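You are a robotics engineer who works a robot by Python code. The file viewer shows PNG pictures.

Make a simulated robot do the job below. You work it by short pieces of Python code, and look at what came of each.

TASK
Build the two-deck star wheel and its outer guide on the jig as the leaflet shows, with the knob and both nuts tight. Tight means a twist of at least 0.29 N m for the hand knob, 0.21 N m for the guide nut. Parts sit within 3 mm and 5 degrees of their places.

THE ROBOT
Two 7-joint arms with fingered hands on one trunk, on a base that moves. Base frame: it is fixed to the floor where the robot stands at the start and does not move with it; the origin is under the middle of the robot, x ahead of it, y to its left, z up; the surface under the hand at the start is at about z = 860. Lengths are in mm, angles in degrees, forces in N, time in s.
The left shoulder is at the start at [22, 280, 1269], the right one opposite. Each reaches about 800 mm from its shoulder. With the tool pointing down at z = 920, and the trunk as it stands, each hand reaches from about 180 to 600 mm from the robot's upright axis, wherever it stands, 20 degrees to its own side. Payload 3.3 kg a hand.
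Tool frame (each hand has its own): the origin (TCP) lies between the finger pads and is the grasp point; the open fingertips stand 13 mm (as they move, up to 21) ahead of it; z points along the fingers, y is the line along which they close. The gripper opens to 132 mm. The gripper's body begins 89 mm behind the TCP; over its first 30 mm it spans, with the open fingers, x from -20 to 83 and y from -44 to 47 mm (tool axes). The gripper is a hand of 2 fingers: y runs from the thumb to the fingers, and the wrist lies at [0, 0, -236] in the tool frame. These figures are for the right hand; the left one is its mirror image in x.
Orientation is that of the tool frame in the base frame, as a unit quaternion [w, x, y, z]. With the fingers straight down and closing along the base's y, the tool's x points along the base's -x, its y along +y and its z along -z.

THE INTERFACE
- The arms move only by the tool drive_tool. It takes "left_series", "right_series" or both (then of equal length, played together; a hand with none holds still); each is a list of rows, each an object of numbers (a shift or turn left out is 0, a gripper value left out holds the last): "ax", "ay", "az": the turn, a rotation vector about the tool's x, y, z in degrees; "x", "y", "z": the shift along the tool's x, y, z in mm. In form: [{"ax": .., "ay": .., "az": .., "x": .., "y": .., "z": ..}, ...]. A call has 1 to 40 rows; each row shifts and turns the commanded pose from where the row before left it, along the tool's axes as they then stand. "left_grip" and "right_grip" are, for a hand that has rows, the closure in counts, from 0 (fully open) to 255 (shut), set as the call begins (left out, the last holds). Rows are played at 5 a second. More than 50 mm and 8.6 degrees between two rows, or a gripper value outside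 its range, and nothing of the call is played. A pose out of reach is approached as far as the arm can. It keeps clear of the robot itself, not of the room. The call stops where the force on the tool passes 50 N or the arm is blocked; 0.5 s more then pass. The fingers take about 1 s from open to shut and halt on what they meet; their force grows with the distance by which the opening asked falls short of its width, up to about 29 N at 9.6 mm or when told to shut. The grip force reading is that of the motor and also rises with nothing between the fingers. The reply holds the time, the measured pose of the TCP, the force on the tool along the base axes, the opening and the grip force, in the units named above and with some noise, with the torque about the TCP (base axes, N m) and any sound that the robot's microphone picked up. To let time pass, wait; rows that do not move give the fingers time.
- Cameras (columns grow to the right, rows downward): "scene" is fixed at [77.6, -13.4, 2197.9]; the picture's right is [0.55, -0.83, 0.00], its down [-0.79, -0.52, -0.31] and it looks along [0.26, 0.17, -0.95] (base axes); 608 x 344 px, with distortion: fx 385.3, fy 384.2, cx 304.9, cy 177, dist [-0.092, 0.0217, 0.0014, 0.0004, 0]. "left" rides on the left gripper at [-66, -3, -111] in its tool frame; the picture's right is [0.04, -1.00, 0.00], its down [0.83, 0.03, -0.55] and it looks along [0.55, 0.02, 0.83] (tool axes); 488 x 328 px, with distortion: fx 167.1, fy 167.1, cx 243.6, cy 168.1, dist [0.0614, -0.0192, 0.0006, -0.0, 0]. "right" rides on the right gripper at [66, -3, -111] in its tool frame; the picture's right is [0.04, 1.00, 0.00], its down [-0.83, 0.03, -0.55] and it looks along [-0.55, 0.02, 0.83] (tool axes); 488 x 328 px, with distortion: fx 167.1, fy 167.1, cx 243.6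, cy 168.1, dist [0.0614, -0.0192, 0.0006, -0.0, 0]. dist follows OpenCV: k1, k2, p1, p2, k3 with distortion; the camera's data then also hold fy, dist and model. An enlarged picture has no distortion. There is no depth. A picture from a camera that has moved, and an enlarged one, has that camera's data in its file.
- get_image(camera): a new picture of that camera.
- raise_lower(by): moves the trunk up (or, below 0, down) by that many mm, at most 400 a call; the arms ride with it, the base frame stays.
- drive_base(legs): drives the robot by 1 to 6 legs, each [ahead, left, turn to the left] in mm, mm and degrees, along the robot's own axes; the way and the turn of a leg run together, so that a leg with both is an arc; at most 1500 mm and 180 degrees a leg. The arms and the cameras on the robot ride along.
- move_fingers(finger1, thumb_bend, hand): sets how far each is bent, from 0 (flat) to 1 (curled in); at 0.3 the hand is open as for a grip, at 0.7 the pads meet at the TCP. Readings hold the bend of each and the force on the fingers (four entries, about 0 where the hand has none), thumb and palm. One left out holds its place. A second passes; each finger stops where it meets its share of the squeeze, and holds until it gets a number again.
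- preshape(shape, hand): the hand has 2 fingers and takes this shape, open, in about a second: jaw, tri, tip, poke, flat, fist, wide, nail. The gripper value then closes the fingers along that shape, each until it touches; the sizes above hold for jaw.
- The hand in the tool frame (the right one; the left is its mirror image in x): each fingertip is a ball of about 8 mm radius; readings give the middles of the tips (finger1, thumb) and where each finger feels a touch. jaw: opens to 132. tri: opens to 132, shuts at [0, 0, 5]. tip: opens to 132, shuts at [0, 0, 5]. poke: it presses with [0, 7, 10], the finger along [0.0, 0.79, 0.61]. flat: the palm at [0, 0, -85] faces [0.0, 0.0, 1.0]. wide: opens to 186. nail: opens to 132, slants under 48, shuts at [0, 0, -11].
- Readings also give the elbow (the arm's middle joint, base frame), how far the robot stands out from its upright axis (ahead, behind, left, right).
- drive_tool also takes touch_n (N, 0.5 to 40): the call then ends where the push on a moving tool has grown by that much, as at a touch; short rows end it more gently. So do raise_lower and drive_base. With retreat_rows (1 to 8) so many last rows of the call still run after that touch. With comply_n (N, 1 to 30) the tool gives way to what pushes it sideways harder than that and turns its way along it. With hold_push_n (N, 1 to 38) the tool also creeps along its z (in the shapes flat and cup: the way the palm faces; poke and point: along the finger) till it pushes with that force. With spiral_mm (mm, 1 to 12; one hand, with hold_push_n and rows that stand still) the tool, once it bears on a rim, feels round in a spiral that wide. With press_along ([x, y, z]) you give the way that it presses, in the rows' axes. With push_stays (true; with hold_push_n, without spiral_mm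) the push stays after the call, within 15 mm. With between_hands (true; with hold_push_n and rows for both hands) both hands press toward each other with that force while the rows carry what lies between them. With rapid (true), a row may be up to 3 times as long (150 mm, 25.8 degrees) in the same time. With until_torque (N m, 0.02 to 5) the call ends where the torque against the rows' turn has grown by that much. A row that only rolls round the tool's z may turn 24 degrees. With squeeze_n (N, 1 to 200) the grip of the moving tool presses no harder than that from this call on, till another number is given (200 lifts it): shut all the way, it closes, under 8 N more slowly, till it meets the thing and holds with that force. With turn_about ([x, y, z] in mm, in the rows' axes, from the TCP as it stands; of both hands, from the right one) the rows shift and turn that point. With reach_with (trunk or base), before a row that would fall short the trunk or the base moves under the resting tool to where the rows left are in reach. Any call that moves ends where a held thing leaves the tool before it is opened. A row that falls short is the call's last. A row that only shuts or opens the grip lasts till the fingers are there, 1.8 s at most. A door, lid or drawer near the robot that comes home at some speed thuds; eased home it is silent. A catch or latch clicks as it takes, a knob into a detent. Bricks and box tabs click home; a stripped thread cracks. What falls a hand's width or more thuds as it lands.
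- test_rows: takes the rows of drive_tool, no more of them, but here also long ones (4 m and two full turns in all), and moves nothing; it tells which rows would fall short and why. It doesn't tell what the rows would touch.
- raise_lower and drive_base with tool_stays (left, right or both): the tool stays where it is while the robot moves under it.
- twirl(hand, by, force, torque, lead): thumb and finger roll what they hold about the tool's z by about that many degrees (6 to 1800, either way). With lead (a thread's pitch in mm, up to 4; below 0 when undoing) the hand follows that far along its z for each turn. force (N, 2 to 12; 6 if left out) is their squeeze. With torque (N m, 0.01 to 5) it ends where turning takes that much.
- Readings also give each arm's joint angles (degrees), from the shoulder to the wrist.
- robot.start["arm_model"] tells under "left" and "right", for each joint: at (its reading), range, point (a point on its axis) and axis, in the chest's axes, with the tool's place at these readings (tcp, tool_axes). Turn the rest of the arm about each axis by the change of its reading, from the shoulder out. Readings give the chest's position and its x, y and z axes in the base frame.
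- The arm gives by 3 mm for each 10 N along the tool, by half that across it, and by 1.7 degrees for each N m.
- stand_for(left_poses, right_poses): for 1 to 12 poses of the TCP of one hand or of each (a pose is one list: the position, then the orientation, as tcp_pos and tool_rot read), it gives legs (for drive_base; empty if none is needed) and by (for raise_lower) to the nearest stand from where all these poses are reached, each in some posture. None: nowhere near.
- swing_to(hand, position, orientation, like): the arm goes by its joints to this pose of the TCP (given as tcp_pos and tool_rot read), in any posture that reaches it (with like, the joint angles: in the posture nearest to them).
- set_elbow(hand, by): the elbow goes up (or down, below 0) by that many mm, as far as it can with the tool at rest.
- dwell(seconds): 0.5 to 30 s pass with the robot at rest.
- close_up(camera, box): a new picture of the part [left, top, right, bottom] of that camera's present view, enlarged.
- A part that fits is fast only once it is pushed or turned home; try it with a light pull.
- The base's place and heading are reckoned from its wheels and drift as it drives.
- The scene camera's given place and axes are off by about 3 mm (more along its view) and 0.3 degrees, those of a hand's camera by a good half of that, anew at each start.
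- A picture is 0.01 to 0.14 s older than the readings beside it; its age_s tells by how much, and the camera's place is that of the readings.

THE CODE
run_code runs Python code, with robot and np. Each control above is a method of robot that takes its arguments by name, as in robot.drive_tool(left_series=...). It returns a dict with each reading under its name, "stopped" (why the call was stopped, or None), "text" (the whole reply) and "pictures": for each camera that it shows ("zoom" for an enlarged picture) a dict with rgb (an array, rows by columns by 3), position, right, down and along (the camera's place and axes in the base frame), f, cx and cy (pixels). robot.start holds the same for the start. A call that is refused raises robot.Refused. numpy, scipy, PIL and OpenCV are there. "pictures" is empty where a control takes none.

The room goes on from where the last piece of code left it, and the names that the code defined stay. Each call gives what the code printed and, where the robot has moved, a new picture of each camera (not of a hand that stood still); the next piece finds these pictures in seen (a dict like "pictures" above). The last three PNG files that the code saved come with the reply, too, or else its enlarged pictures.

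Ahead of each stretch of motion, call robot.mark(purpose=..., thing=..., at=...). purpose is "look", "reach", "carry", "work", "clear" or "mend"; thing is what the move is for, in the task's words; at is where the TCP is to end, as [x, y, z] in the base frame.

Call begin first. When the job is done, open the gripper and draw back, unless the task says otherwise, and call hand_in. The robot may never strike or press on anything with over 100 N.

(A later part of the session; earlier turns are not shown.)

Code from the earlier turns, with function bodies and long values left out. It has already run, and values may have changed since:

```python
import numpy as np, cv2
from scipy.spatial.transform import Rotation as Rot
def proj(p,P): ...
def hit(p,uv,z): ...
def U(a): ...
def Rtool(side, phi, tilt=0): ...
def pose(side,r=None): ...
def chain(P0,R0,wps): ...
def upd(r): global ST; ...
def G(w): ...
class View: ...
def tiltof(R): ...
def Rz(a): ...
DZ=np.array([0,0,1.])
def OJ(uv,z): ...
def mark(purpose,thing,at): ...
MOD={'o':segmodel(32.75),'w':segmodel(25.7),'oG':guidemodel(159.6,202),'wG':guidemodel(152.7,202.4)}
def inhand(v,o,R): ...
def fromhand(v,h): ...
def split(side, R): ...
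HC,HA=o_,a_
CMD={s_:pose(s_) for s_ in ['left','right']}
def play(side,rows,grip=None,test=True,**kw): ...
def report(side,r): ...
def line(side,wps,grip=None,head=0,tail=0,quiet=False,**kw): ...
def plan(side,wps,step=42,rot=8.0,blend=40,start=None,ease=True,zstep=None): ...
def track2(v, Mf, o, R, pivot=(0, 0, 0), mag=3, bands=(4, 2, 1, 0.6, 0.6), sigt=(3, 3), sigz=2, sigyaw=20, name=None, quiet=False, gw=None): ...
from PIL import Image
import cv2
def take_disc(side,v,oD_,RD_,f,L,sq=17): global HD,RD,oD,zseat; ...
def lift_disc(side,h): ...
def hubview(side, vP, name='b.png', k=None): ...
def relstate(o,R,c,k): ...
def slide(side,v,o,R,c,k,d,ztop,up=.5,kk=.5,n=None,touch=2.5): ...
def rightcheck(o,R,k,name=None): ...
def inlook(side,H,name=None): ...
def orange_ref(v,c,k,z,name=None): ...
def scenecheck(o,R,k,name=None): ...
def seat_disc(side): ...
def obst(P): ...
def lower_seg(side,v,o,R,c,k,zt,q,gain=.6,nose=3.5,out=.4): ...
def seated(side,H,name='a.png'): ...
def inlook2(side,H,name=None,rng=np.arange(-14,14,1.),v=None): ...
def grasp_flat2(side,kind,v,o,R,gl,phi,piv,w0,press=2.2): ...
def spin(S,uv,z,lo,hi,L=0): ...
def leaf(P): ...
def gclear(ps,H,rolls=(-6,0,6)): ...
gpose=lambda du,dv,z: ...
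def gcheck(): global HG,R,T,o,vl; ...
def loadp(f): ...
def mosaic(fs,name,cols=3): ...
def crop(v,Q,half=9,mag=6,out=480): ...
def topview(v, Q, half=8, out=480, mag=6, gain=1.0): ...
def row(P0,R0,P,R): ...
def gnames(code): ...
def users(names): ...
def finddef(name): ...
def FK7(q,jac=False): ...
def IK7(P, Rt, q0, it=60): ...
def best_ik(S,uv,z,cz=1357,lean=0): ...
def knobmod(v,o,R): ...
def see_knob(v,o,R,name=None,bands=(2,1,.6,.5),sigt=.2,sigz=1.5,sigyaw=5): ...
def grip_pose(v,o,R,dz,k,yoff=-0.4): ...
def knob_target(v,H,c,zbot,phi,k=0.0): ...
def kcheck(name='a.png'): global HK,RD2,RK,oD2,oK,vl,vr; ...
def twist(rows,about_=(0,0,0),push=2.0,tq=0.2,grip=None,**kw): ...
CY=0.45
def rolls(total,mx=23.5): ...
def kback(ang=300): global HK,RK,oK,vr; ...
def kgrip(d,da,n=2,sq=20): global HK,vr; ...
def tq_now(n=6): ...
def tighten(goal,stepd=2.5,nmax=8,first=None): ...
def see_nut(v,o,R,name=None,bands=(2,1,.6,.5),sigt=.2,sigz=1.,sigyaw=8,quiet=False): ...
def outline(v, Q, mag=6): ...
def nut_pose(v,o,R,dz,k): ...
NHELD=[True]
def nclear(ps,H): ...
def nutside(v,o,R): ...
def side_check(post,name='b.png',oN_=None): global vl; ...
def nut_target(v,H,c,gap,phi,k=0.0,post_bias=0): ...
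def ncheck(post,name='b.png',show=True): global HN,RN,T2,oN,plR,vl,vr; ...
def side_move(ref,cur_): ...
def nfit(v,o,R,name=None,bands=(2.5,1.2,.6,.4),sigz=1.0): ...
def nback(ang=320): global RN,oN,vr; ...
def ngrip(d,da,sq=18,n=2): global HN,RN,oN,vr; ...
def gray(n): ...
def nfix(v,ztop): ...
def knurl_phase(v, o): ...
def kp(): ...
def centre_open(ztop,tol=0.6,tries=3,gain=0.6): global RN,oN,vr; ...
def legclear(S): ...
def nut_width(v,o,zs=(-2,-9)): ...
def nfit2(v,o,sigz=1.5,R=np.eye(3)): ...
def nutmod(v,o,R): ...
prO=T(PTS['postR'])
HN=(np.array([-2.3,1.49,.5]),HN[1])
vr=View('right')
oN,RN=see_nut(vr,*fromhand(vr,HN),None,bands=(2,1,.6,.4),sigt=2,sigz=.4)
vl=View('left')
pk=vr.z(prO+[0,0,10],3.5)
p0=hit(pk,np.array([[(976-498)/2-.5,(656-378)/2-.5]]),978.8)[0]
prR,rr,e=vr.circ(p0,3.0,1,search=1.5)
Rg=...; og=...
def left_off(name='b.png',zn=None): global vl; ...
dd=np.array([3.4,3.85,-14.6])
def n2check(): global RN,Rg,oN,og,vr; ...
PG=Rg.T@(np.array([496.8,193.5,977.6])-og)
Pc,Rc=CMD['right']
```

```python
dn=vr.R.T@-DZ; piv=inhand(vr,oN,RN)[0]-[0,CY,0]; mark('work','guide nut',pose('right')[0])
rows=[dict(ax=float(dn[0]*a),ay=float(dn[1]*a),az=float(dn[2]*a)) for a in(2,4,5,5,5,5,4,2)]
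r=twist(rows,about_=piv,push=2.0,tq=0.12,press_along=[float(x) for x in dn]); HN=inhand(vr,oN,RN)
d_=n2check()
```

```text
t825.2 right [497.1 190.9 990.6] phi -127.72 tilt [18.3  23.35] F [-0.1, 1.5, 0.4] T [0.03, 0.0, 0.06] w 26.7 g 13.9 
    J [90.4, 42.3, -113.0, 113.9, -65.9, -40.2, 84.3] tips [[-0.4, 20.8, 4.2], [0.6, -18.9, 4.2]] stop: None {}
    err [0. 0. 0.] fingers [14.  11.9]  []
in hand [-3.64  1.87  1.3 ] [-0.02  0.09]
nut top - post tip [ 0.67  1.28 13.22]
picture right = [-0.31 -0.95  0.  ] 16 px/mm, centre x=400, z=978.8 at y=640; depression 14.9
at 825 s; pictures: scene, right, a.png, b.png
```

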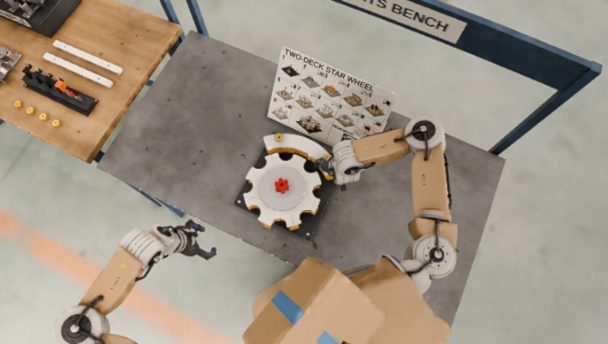

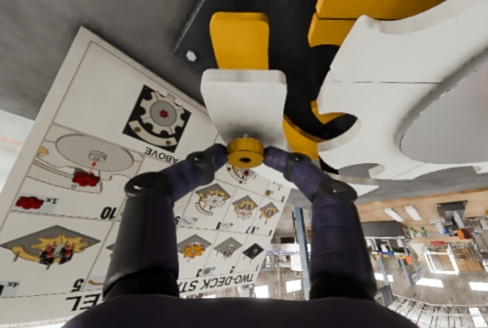

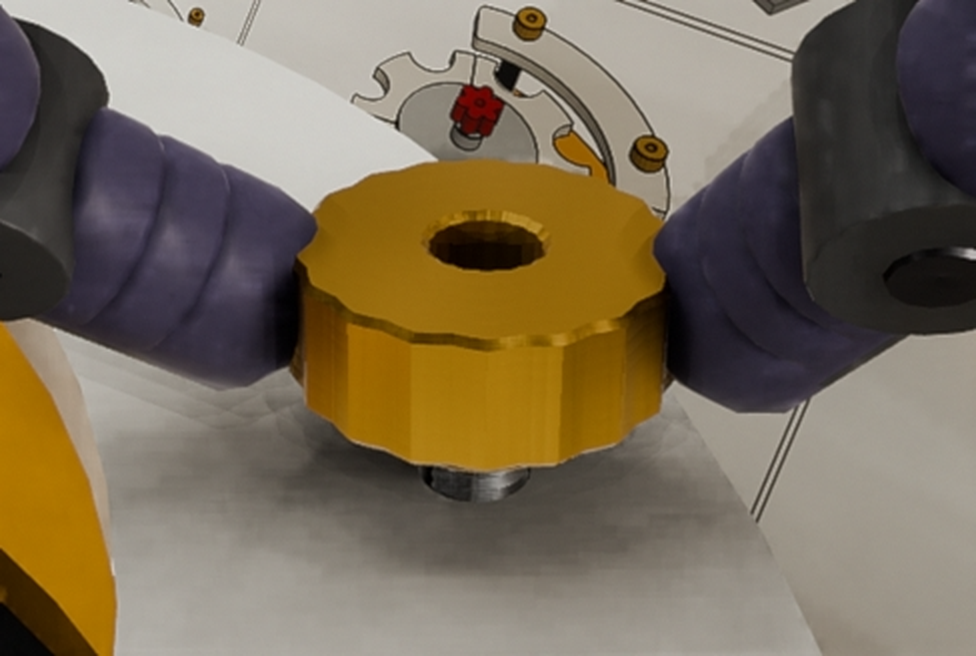

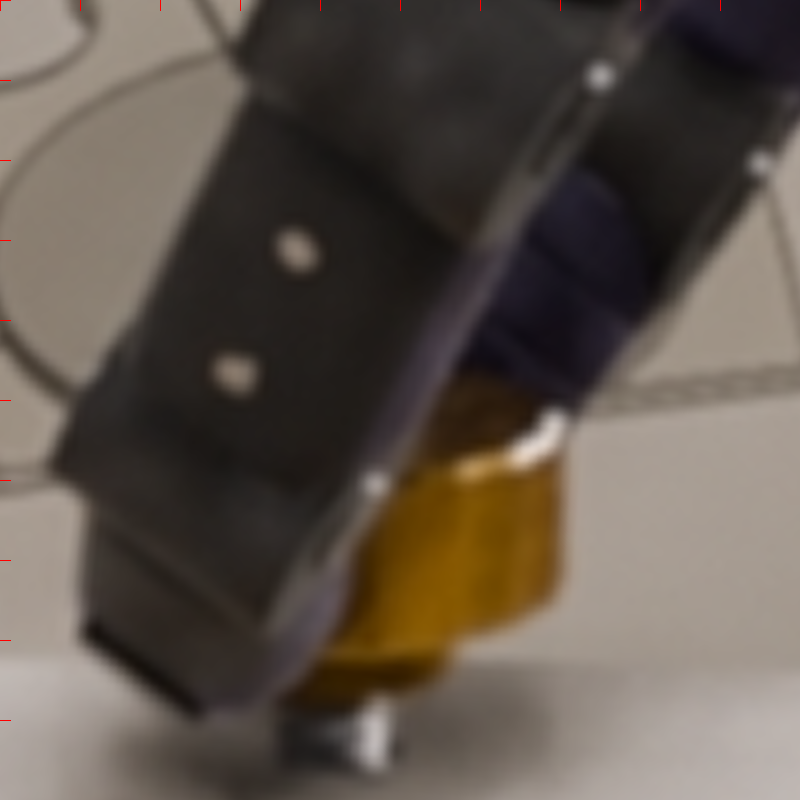

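```python
NHELD[0]=True; ZN=991.4; ctr=np.r_[(og+Rg@PG)[:2],ZN]; Pm,Rm_=vr.P,vr.R; f0_=split('right',Rm_)[0]; Rv=Rtool('right',f0_+12); Pv=ctr+0.2*DZ-Rv@[0,CY,0]+vr.R@[0,0,0]
w_=Rot.from_matrix(Rv@Rm_.T).as_rotvec(); ps=[(Pm+(Pv-Pm)*s,Rot.from_rotvec(w_*s).as_matrix()@Rm_) for s in(.12,.35,.6,.83,1)]
rows=[dict(x=0.)]*2+chain(Pm,Rm_,ps)+rolls(-200)
print(Pv-Pm,robot.test_rows(right_series=rows+rolls(310))['text'][:200])
mark('work','guide nut',Pv)
r=upd(robot.drive_tool(right_series=rows,right_grip=G(45))); CMD['right']=pose('right'); report('right',r)
vr=View('right'); oN,RN=nfit(vr,ctr,np.eye(3),sigz=3); print('free fit',oN,'in tool',vr.R.T@(oN-vr.P))
og,Rg=track2(vr,lambda *a_:MOD['wG'],og,Rg,pivot=(157.6,-91,0),sigt=(.2,.2),sigz=3,sigyaw=2,bands=(4,3,2,1.2,.8,.6)); print('post tip',og+Rg@PG)
Image.fromarray(vr.z(oN,4)['rgb']).resize((976,656),Image.LANCZOS).save('a.png'); im=left_off()
```

```text
[0.58 2.67 1.25] every row is in reach
right fingertips at the last pose, as now bent (base frame): [[514.0, 208.0, 986.0], [485.0, 180.0, 986.0]]
t829.7 right [498.4 192.8 991. ] phi 84.49 tilt [ 0.15 -0.17] F [1.0, -0.4, 0.1] T [-0.05, 0.0, -0.02] w 47.4 g 0.1 
    J [102.6, 29.6, -128.4, 81.7, -59.6, 14.7, -144.2] tips [[0.2, 30.4, 4.8], [-0.2, -30.9, 4.8]] stop: None {}
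    err [0. 0. 0.] fingers [0.1 0.1]  []
free fit [498.55 193.4  992.37] in tool [ 1.05  0.75 -1.72]
track2 ['11/72:-0.06', '28/70:-0.01', '1/20:+0.45', '28/70:-0.01'] pivot [498.1  194.27 969.6 ] yaw 10.48 tilt [0.32 0.02]
post tip [498.78 193.54 977.21]
picture right = [-0.31 -0.95  0.  ] 16 px/mm, centre x=400, z=978.8 at y=640; depression 14.9
at 830 s; pictures: scene, right, a.png, b.png
```

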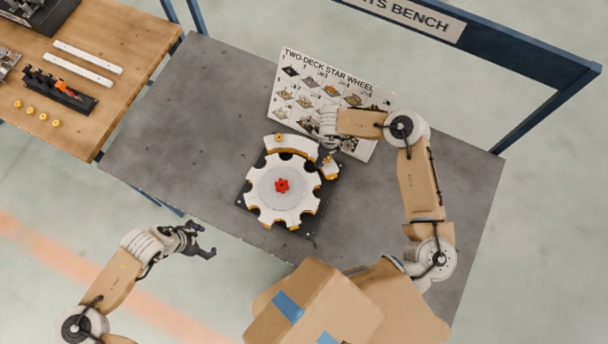

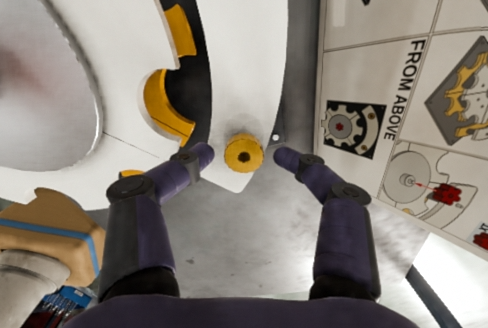

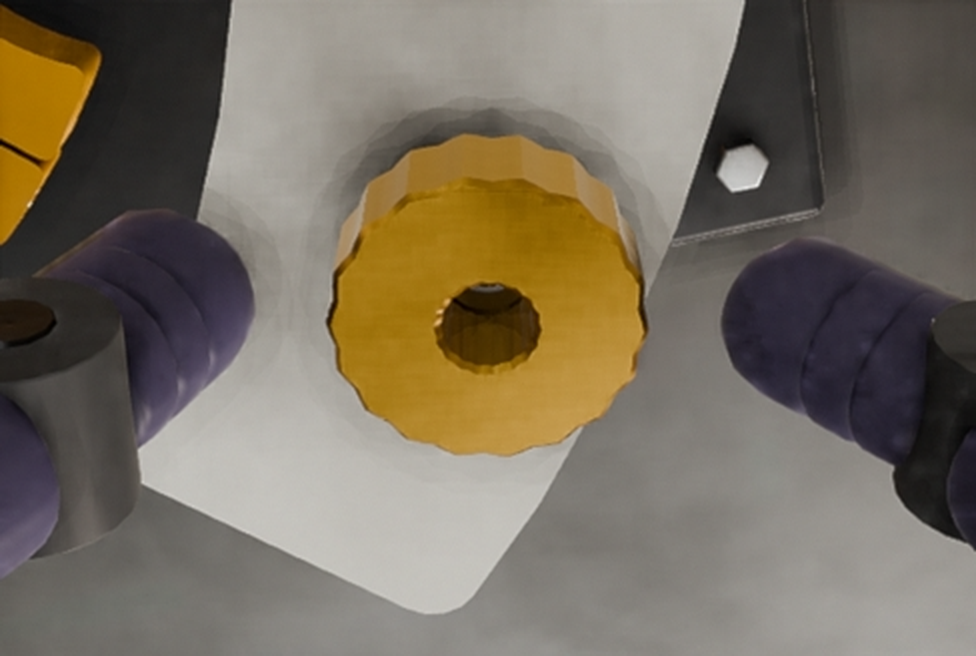

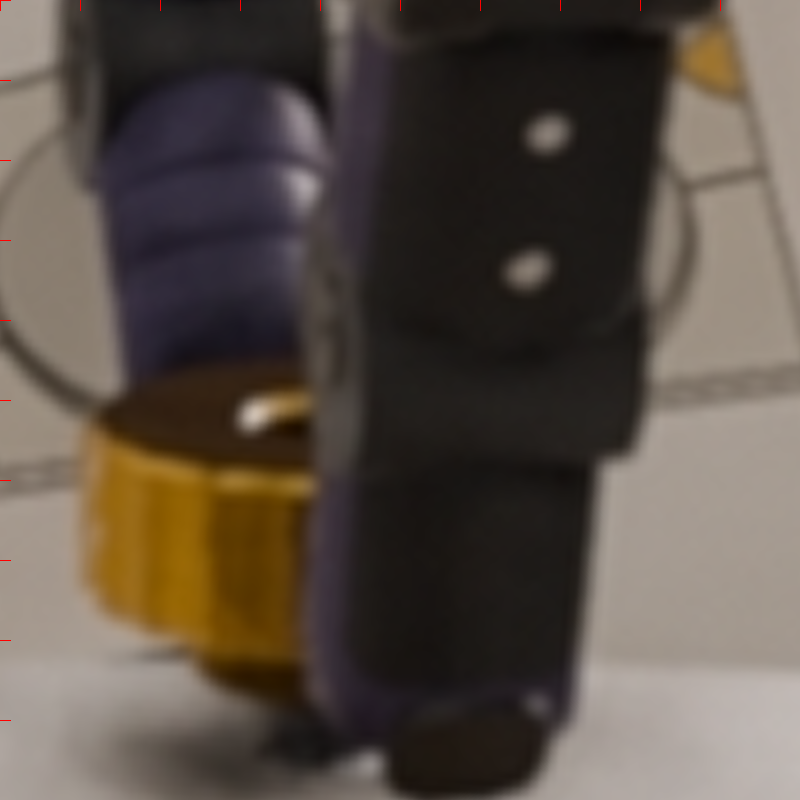

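```python
TURNED=[32.]
def find2(v):
    global og,Rg,oN,RN
    o_,R_=track2(v,lambda *a_:MOD['wG'],og,Rg,pivot=(157.6,-91,0),sigt=(.2,.2),sigz=2,sigyaw=1,bands=(3,2,1.2,.8,.6),quiet=True)
    if abs(o_[2]-og[2])<3.5: og,Rg=o_,R_
    zt=(og+Rg@PG)[2]-7.6+max(15.8,21.6-TURNED[0]/360*1.25); oN,RN=nfit(v,np.r_[oN[:2],zt],RN,sigz=.05); d=v.R.T@(oN-v.P)
    print('nut in tool',d,'off post',(oN-og-Rg@PG)[:2]); return d
def grip2(d,sq=20,n=2,zt=-0.3):
    global vr,HN
    r=upd(robot.drive_tool(right_series=[dict(x=float(d[0]*.6),y=float((d[1]-CY)*.6),z=float(np.clip(d[2]-zt,-2.5,1.5))*.7)]+[dict(x=0.)]*n,right_grip=255,squeeze_n=sq)); CMD['right']=pose('right')
    vr=View('right'); d=find2(vr); HN=inhand(vr,oN,RN); print('   gripped w',r['right_gripper_width'],r['right_grip_force'],r['right_force']); return d
def stroke2(rows,tq=0.12):
    global vr,RN
    e=HN[0][:2]-[0,CY]; j0=split('right',pose('right')[1])[0]; r=twist(rows,about_=(e[0],e[1],0),tq=tq); a=(j0-split('right',pose('right')[1])[0]+10)%360-10; TURNED[0]+=a; RN=Rz(-a)@RN
    vr=View('right'); d=find2(vr); print('   turned',a,'total',TURNED[0]); return r,d
def back2(d,ang):
    global vr
    r=upd(robot.drive_tool(right_series=[dict(x=0.),dict(x=float(d[0])*.4,y=float(d[1]-CY)*.4,z=float(np.clip(d[2]+.3,-1.5,0)))]+rolls(-ang),right_grip=G(43))); CMD['right']=pose('right'); print('back: J7',r['right_joint angles'][6],r['right_tcp_pos'],r['stopped'])
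    vr=View('right'); return find2(vr)
mark('work','guide nut',pose('right')[0]-5*DZ)
d_=find2(vr)
for i in range(2):
    assert np.abs(d_[:2]).max()<3.5
    d_=grip2(d_); r,d_=stroke2(rolls(310 if i==0 else 320))
    if r['stopped'] or np.linalg.norm(r['right_force'])>8: break
    if i==0: d_=back2(d_,320)
im=left_off()
```

```text
nut in tool [ 0.33  0.84 -0.55] off post [0.31 0.59]
nut in tool [-1.07  0.65 -1.35] off post [0.19 0.41]
   gripped w 24.0 19.9 [-1.7, 0.2, 0.5]
t835.0 right [498.6 193.2 988.6] phi 134.10 tilt [-0.26 -0.02] F [-2.1, 0.4, 1.1] T [0.02, -0.02, 0.03] w 24.2 g 19.8 
    J [82.8, 34.2, -88.9, 72.4, -85.1, -4.8, 151.7] tips [[0.3, 20.0, 5.6], [0.7, -19.8, 4.0]] stop: None {}
    err [0. 0. 0.] fingers [19.1 20.5]  []
nut in tool [-0.96  0.93 -1.65] off post [1.43 0.34]
   turned 310.03790401901585 total 342.03790401901585
back: J7 -153.7 [499.7, 195.1, 988.2] None
nut in tool [-0.56  0.15 -0.97] off post [0.05 0.35]
nut in tool [ 0.22  0.67 -1.94] off post [0.05 0.19]
   gripped w 25.2 19.6 [-1.0, -2.2, 0.1]
t844.5 right [498.2 193.7 987.3] phi 134.21 tilt [-0.13 -0.32] F [-1.3, -0.6, 1.1] T [0.05, 0.04, 0.02] w 24.8 g 19.8 
    J [83.5, 34.0, -89.8, 72.3, -85.1, -4.2, 151.8] tips [[-0.4, 20.1, 5.5], [-0.1, -20.4, 4.5]] stop: None {}
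    err [0. 0. 0.] fingers [18.6 19.7]  []
nut in tool [ 1.86  0.71 -4.71] off post [ 0.54 -1.03]
   turned 320.2250289479712 total 662.2629329669871
picture right = [-0.31 -0.95  0.  ] 16 px/mm, centre x=400, z=978.8 at y=640; depression 14.9
at 844 s; pictures: scene, right, b.png
```

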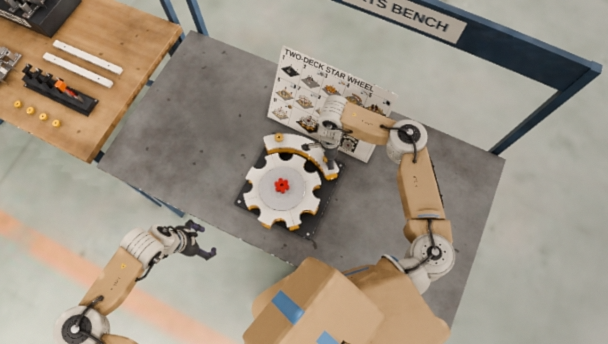

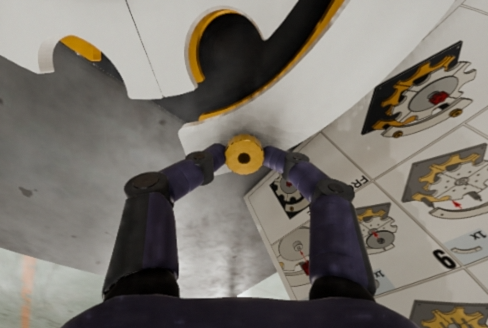

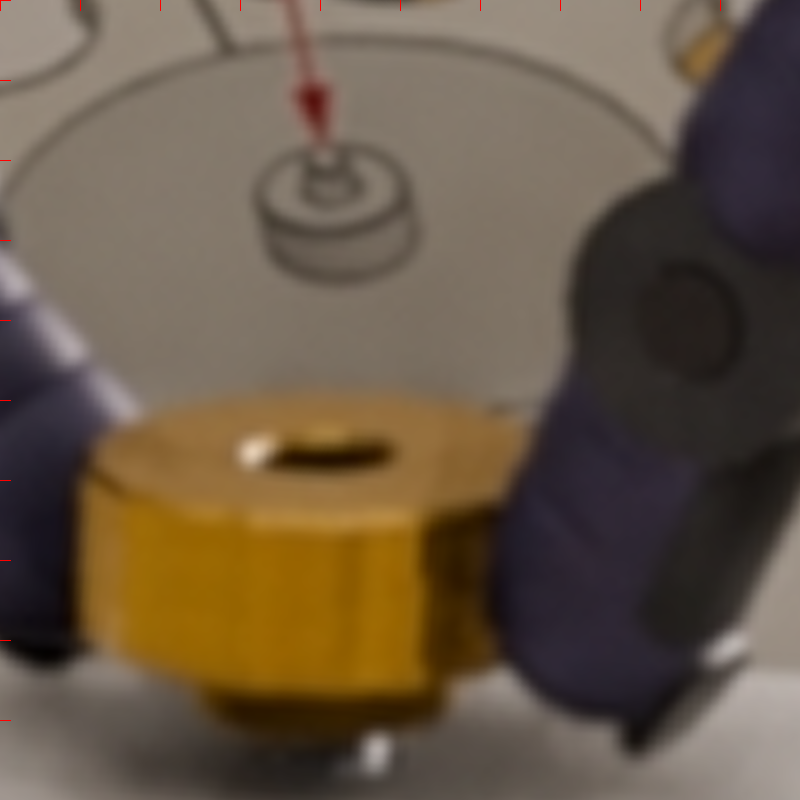

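```python
GOOD=[None]
def find3(v):
    global og,Rg,oN,RN
    og,Rg=track2(v,lambda *a_:MOD['wG'],np.r_[og[:2],969.8],Rg,pivot=(157.6,-91,0),sigt=(.2,.2),sigz=2,sigyaw=1,bands=(3,2,1.2,.8,.6),quiet=True); zg=(og+Rg@[157.6,-91,0])[2]
    zt=zg+max(15.9,21.2-TURNED[0]/360*1.25); oN,RN=nfit(v,np.r_[(og+Rg@PG)[:2],zt],RN,sigz=.05); d=v.R.T@(oN-v.P)
    print('guide z %.1f'%zg,'nut in tool',d,'off post',(oN-og-Rg@PG)[:2]); return d
def stroke3(rows,tq=0.12):
    global RN
    e=HN[0][:2]-[0,CY]; j0=split('right',pose('right')[1])[0]; r=twist(rows,about_=(e[0],e[1],0),tq=tq); a=(j0-split('right',pose('right')[1])[0]+10)%360-10; TURNED[0]+=a; RN=Rz(-a)@RN; print('   turned',a,'total',TURNED[0]); return r
def back3(ang,up=1.0):
    global vr
    r=upd(robot.drive_tool(right_series=[dict(x=0.),dict(z=-up)]+rolls(-ang),right_grip=G(43))); CMD['right']=pose('right'); print('back: J7',r['right_joint angles'][6],r['right_tcp_pos'],r['stopped'])
    vr=View('right'); return find3(vr)
find2=find3
for i in range(3):
    d_=back3(320); assert np.abs(d_[:2]).max()<3.5
    d_=grip2(d_,sq=22 if i<2 else 26); r=stroke3(rolls(320) if i<2 else [dict(az=a) for a in [10]+[20]*5+[13]*16+[6]])
    if r['stopped'] or np.linalg.norm(r['right_force'])>8: break
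im=left_off()
```

```text
back: J7 -154.0 [498.2, 192.3, 986.4] None
guide z 969.7 nut in tool [ 0.7   1.14 -2.13] off post [0.12 0.13]
guide z 970.1 nut in tool [-0.15  1.25 -0.81] off post [0.18 0.26]
   gripped w 26.9 22.3 [-0.2, -0.3, -0.7]
t853.7 right [496.8 192.2 986.8] phi 133.84 tilt [-0.13 -0.32] F [-2.8, 0.1, 1.9] T [0.03, -0.02, 0.03] w 25.0 g 22.1 
    J [82.7, 34.1, -88.9, 72.3, -85.1, -4.8, 151.8] tips [[-0.6, 21.6, 4.4], [-0.1, -18.8, 3.9]] stop: None {}
    err [0. 0. 0.] fingers [19.4 21.6]  []
   turned 320.44482728234493 total 982.7077602493321
back: J7 -154.0 [499.2, 193.0, 986.6] None
guide z 970.2 nut in tool [ 0.67 -0.02 -1.28] off post [0.17 0.45]
guide z 970.6 nut in tool [ 0.46  1.64 -1.36] off post [0.29 0.44]
   gripped w 24.4 21.9 [-1.1, -0.3, 0.4]
t863.9 right [498.  193.1 984.7] phi 133.99 tilt [-0.03 -0.36] F [-2.5, -0.7, 1.1] T [-0.01, -0.02, 0.04] w 25.6 g 22.1 
    J [81.9, 33.9, -88.4, 71.7, -85.1, -5.6, 151.2] tips [[0.1, 20.6, 4.0], [0.6, -18.1, 4.1]] stop: None {}
    err [0. 0. 0.] fingers [20.7 22.5]  []
   turned 320.199137914538 total 1302.9068981638702
back: J7 -154.8 [498.6, 193.4, 984.6] None
guide z 969.5 nut in tool [ 0.52 -0.68 -1.48] off post [-0.47  0.54]
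guide z 969.9 nut in tool [ 1.01  0.19 -0.53] off post [-0.52  0.53]
   gripped w 25.1 23.5 [-1.2, -0.5, 0.2]
t873.1 right [501.1 198.7 984. ] phi -126.61 tilt [0.15 0.46] F [0.6, 3.7, 0.1] T [0.0, 0.01, -0.02] w 23.0 g 25.8 
    J [81.7, 33.7, -88.3, 70.6, -84.1, -6.0, 50.9] tips [[0.0, 15.7, 3.9], [0.2, -17.3, 3.4]] stop: stopped in row 16 (right hand): the torque grew by the amount asked; the commanded pose is now the measured one {}
    err [0. 0. 0.] fingers [22.1 20.8]  []
   turned 221.0735819945624 total 1523.9804801584326
picture right = [-0.31 -0.95  0.  ] 16 px/mm, centre x=400, z=978.8 at y=640; depression 14.9
at 873 s; pictures: scene, right, b.png
```

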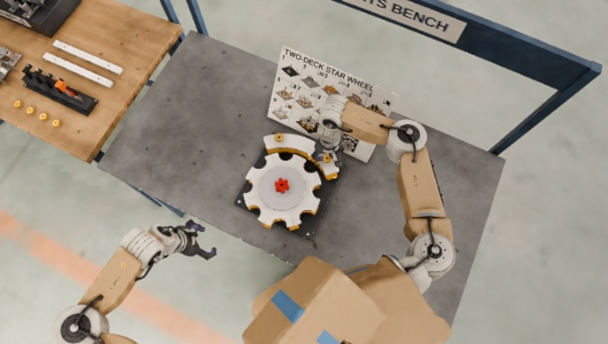

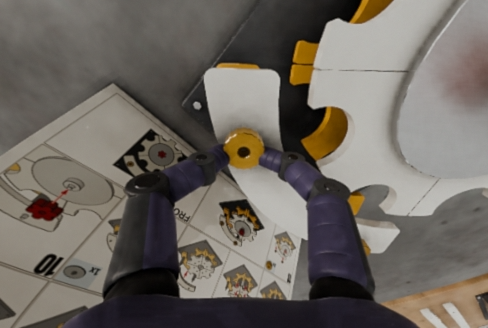

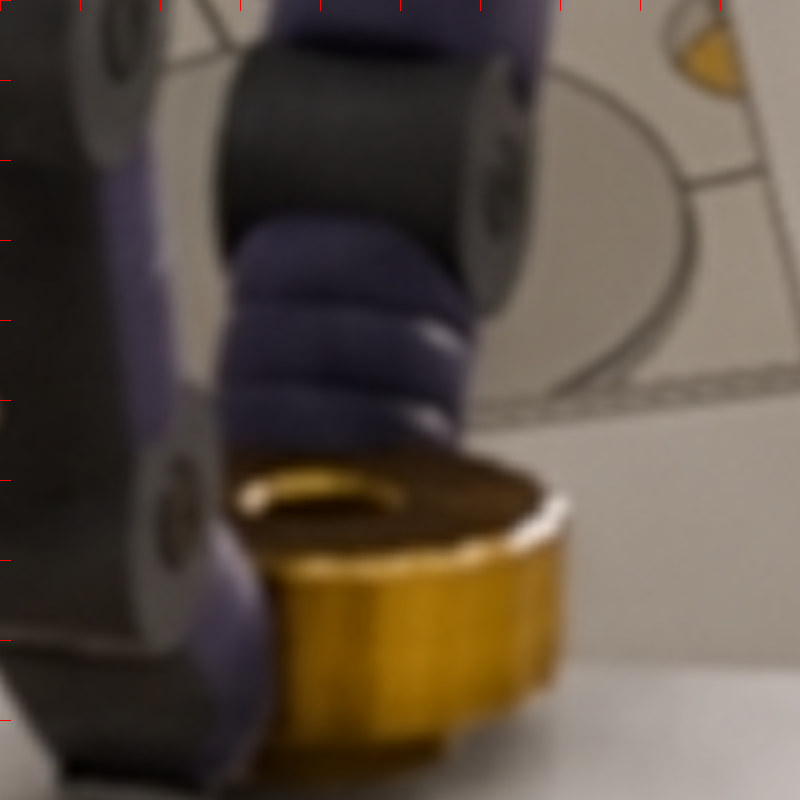

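```python
Pm,Rm_=pose('right'); s0=Rm_.T@(np.array([498.5,193.6,985.5])-Pm)*[.6,.6,1]
r=upd(robot.drive_tool(right_series=[dict(x=0.),dict(x=float(s0[0]),y=float(s0[1]),z=float(s0[2]))]+rolls(-125),right_grip=G(44))); CMD['right']=pose('right'); report('right',r)
vr=View('right'); d_=find3(vr); ph=knurl_phase(vr,oN); f_=split('right',vr.R)[0]; print(ph,f_,(f_+90-ph[0])%20)
Image.fromarray(vr.z(oN,4)['rgb']).resize((976,656),Image.LANCZOS).save('a.png')
```

```text
t876.2 right [496.8 194.  984.6] phi -1.49 tilt [-0.11  0.35] F [0.3, 0.4, -0.7] T [-0.01, -0.01, 0.01] w 43.5 g 0.1 
    J [97.9, 31.9, -120.3, 80.1, -64.7, 10.6, -61.8] tips [[0.5, 30.4, 5.5], [0.0, -30.3, 4.8]] stop: None {}
    err [0. 0. 0.] fingers [0.1 0. ]  []
guide z 968.1 nut in tool [1.89 3.93 1.03] off post [-0.66 -0.39]
(-4.68, 0.09) -1.483051115314713 13.196948884685298
at 876 s; pictures: scene, right, a.png
```

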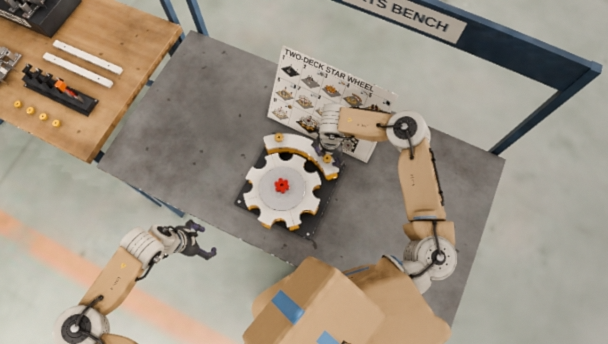

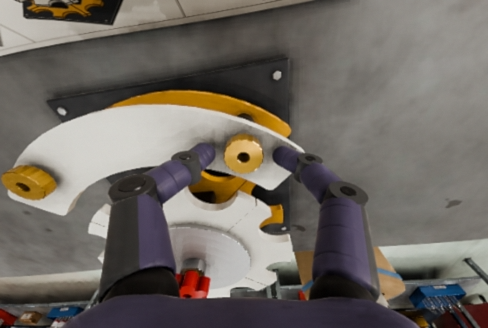

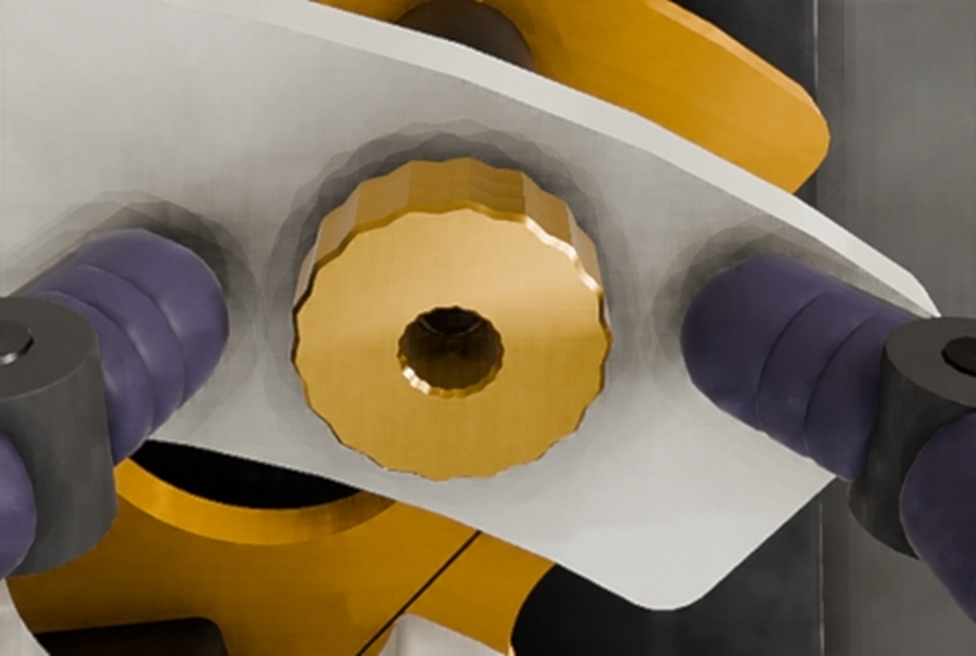

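```python
pk=vr.z(oN,4); o0=hit(pk,np.array([[451/2-.5,352/2-.5]]),985.8)[0]; print(o0)
og,Rg=track2(vr,lambda *a_:MOD['wG'],o0-15.9*DZ-Rz(10.3)@[158.1,-91.8,0],Rz(10.3),pivot=(157.6,-91,0),sigt=(.2,.2),sigz=3,sigyaw=1,bands=(2,1.2,.8,.6),name='b.png')
def find4(v,name='a.png'):
    global og,Rg,oN,RN
    og,Rg=track2(v,lambda *a_:MOD['wG'],og,Rg,pivot=(157.6,-91,0),sigt=(.2,.2),sigz=2,sigyaw=1,bands=(2.5,1.5,.8,.6),quiet=True); zg=(og+Rg@[157.6,-91,0])[2]
    o_,R_=see_nut(v,np.r_[(og+Rg@PG)[:2],zg+16],RN,None,bands=(2,1,.6),sigz=.05,quiet=True); ph=knurl_phase(v,o_); oN,RN=see_nut(v,o_,Rz(ph[0]),name,bands=(.6,.4),sigz=.05,quiet=True); ph=knurl_phase(v,oN)
    d=v.R.T@(oN-v.P); f=split('right',v.R)[0]; print('guide z %.1f'%zg,'nut in tool',d,'off post',(oN-og-Rg@PG)[:2],'knurl',ph,'phi %.1f'%f,'fingers on knurl %.1f'%((f+90-ph[0])%20)); return d,(f+90-ph[0])%20
d_,fk=find4(vr)
```

```text
[497.04 193.05 985.8 ]
track2 ['4/72:-0.49', '56/70:-0.05', '17/20:+0.06', '54/70:-0.08'] pivot [496.06 192.89 968.39] yaw 9.65 tilt [ 0.43 -0.33]
guide z 968.0 nut in tool [-1.02  0.43  1.07] off post [-0.58  1.12] knurl (-4.9, 0.23) phi -1.5 fingers on knurl 13.4
at 876 s; pictures: b.png, a.png
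```

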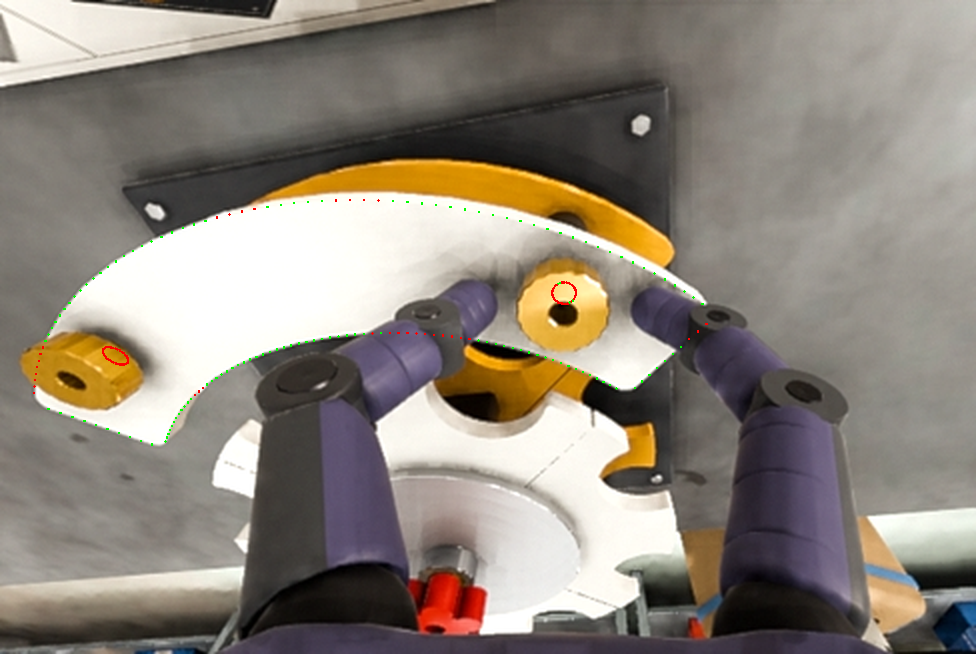

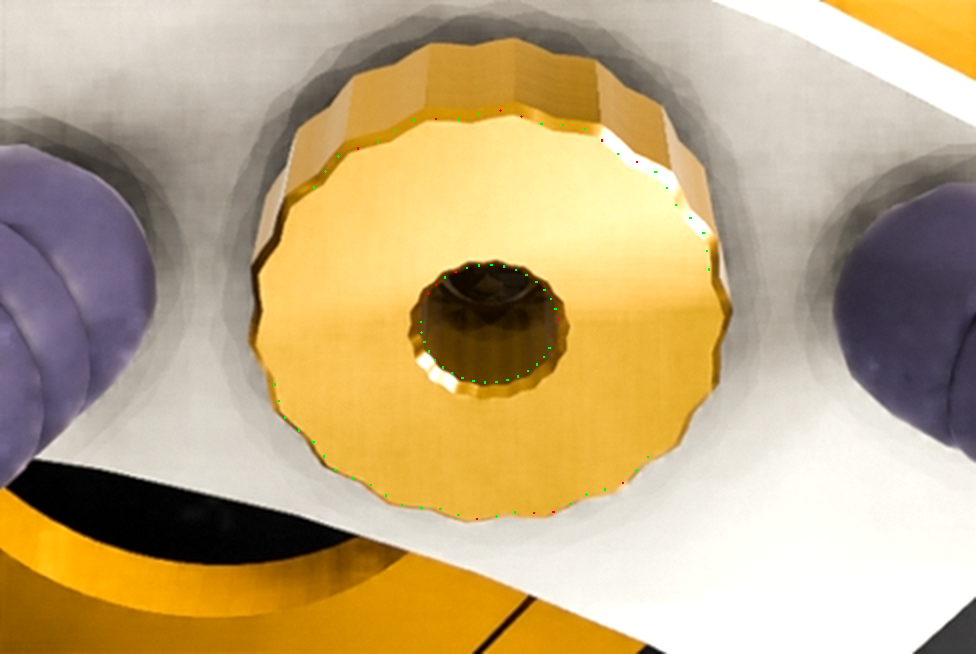

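```python
NHELD[0]=False; o_,R_=see_nut(vr,oN,RN,None,bands=(.8,.5,.4),sigz=4); NHELD[0]=True; df=vr.R.T@(o_-vr.P); print('free fit in tool',df)
dm=(df+d_)/2; print(dm)
r=upd(robot.drive_tool(right_series=[dict(x=float(dm[0]*.6),z=float(dm[2]+.5)*.5,az=float(fk-11))]+[dict(x=0.)]*3,right_grip=255,squeeze_n=200)); CMD['right']=pose('right'); report('right',r); print(r.get('right_touch'))
vr=View('right'); d_,fk=find4(vr)
```

```text
track2 ['36/36:-0.07', '8/24:-0.43', '26/31:-0.12'] pivot [497.46 193.   986.49] yaw -2.04 tilt [ 0.03 -0.04]
free fit in tool [ 0.5   0.44 -1.43]
[-0.26  0.43 -0.18]
t877.5 right [496.4 195.8 984.2] phi -4.13 tilt [-0.22  0.24] F [-3.8, -0.1, 0.9] T [-0.01, 0.05, -0.03] w 22.9 g 28.9 
    J [97.5, 31.6, -119.8, 79.4, -65.1, 10.7, -59.5] tips [[0.4, 18.6, 5.3], [-0.2, -18.6, 4.9]] stop: None {}
    err [0. 0. 0.] fingers [24.6 23.9] [-0.87, -0.28, 0.3] []
[[0.6, 14.8, 4.9], [0.6, -14.3, 4.4]]
guide z 968.1 nut in tool [0.31 1.52 0.46] off post [-0.65  1.07] knurl (-5.13, 0.23) phi -4.1 fingers on knurl 11.0
at 878 s; pictures: scene, right, a.png
```

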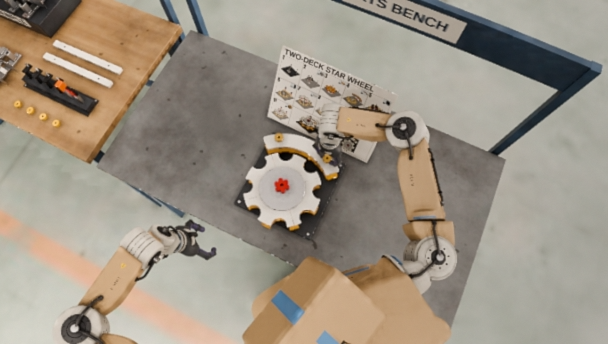

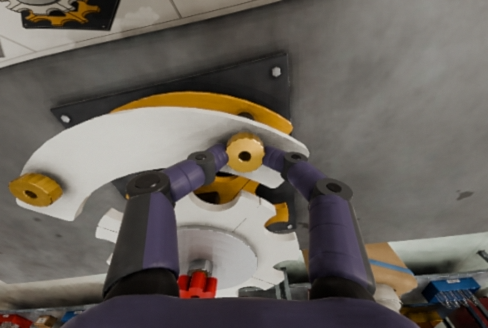

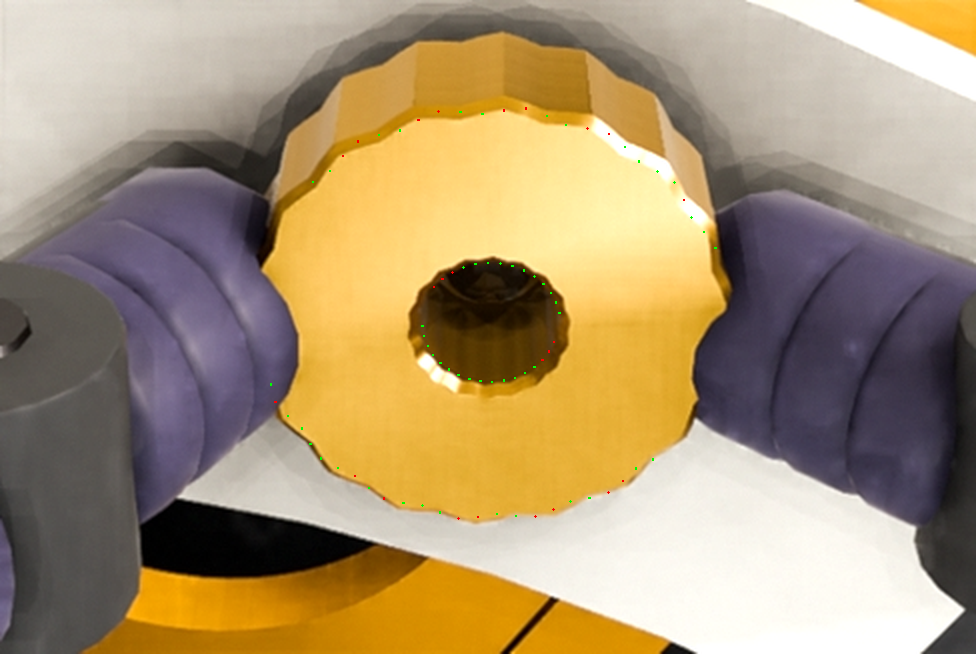

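```python
r=twist([dict(x=.35,y=.3,az=1.5),dict(x=.35,y=.2,az=2.5)]+[dict(az=2.5)]*22,about_=(0.5,0.6,0),push=0,tq=0.32); print(r.get('right_touch'))
vr=View('right'); k0=knurl_phase(vr,oN); d_,fk=find4(vr)
```

```text
t883.6 right [498.3 194.2 984.5] phi -37.20 tilt [0.11 0.33] F [-2.0, 1.8, 1.0] T [-0.01, 0.0, 0.25] w 22.9 g 28.8 
    J [94.5, 32.6, -114.4, 78.0, -68.6, 7.8, -28.9] tips [[0.4, 18.6, 5.3], [-0.2, -18.6, 4.9]] stop: stopped in row 15 (right hand): the torque grew by the amount asked; the commanded pose is now the measured one {}
    err [0. 0. 0.] fingers [29.3 29.7]  []
[[0.6, 14.5, 5.1], [0.5, -14.4, 4.8]]
guide z 968.5 nut in tool [-0.52  1.29  0.19] off post [-0.36  0.92] knurl (3.72, 0.24) phi -37.2 fingers on knurl 9.1
at 884 s; pictures: scene, right, a.png
```

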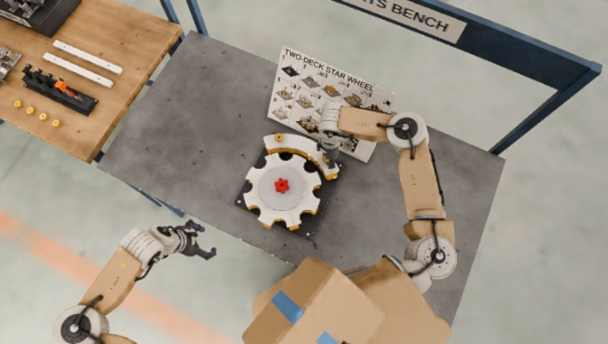

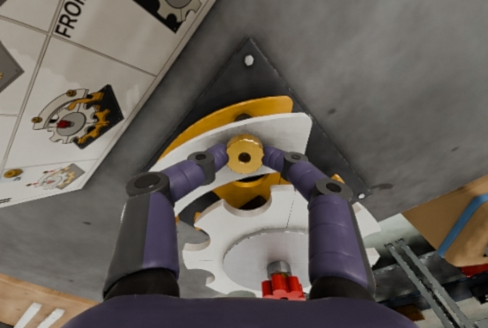

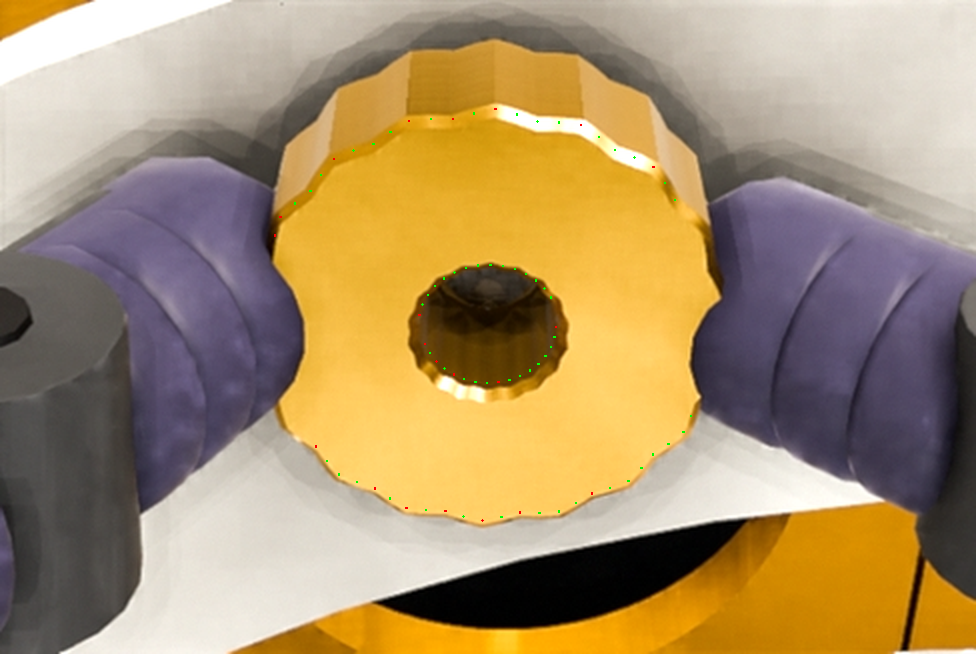

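```python
r=twist([dict(az=2.5)]*3,about_=(0.0,0.6,0),push=0,tq=0.14); print(r.get('right_touch'))
vr=View('right'); d_,fk=find4(vr)
```

```text
t884.6 right [498.4 194.3 984.4] phi -44.82 tilt [-0.04  0.51] F [-1.8, 1.0, 1.1] T [-0.05, -0.01, 0.38] w 22.9 g 29.1 
    J [93.7, 33.1, -112.7, 78.1, -69.5, 6.7, -21.8] tips [[0.4, 18.6, 5.3], [-0.2, -18.6, 4.9]] stop: None {}
    err [0. 0. 0.] fingers [31.  30.6]  []
[[0.3, 15.3, 4.4], [0.5, -13.9, 4.0]]
guide z 969.1 nut in tool [-0.22  1.09 -0.27] off post [-0.2   0.92] knurl (-1.09, 0.24) phi -44.8 fingers on knurl 6.3
at 885 s; pictures: scene, right, a.png
```

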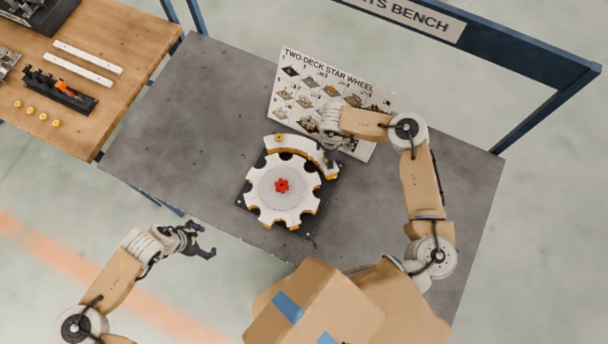

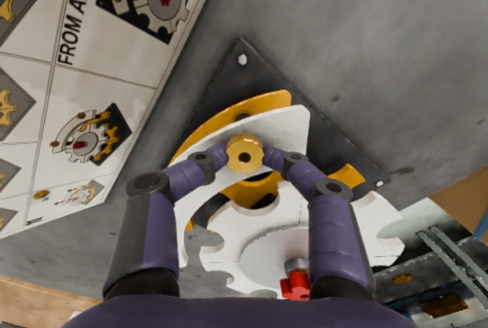

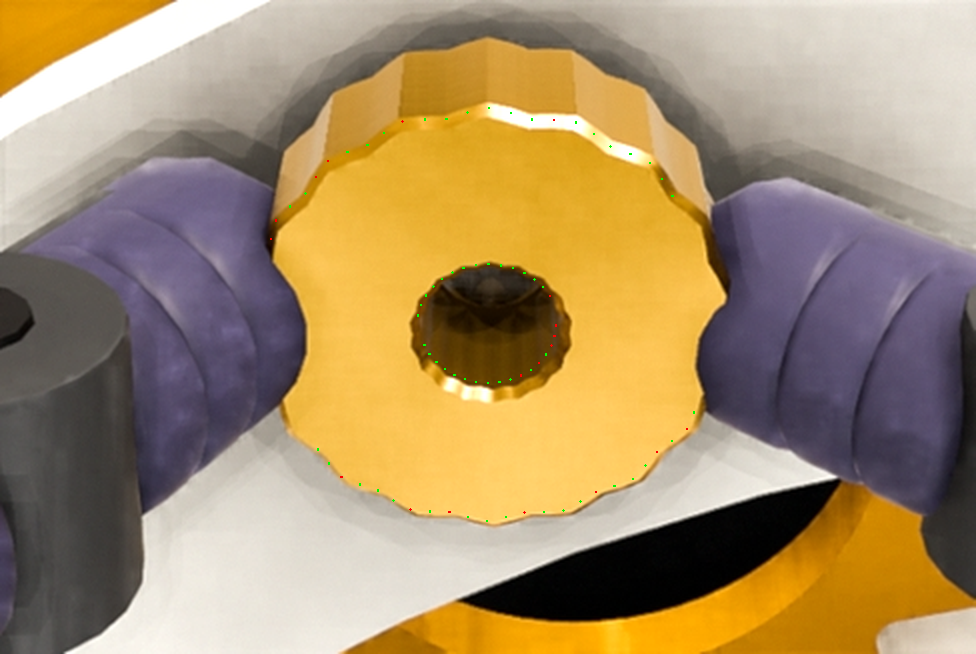

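```python
Pc,Rc=CMD['right']; f0_=split('right',Rc)[0]; Pe=OJ((150,-235),1085); mark('clear','guide nut',Pe)
ps,st=plan('right',[(Pc+[0,0,50],f0_,(0,0)),(Pe,f0_-8,(0,-8))],step=40,rot=6,blend=25,start=CMD['right'],zstep=22)
r=play('right',[dict(x=0.)]*2+chain(*st,ps),grip=G(70)); report('right',r)
vr=View('right'); sv=View('scene')
ps_=[sv.z(np.r_[HC+d,971],5) for d in [(70,70),(70,-70),(-70,70),(-70,-70),(0,0),(150,90),(170,-60)]]; img,g=mosaic(ps_,HC[0]+35,HC[1],971.2,190,0.38); Image.fromarray(img).save('a.png')
Image.fromarray(vr.z(OJ((60,0),960),2.2)['rgb']).resize((1220,820),Image.LANCZOS).rotate(180).save('b.png')
vl=View('left'); Image.fromarray(vl.z(OJ((0,0),940),2.6)['rgb']).resize((1220,820),Image.LANCZOS).rotate(180).save('c.png')
```

```text
t888.3 right [ 514.1   53.2 1084.5] phi -52.99 tilt [-5.02  6.33] F [-0.4, 0.2, -0.3] T [0.01, 0.03, -0.02] w 69.6 g 0.1 
    J [122.3, 68.8, -120.7, 121.3, -75.6, 10.4, -7.8] tips [[0.0, 43.5, 5.6], [0.0, -44.3, 4.6]] stop: None {}
    err [-0.94  1.55 -0.5 ] fingers [0. 0.]  []
at 888 s; pictures: scene, right, a.png, b.png, c.png
```

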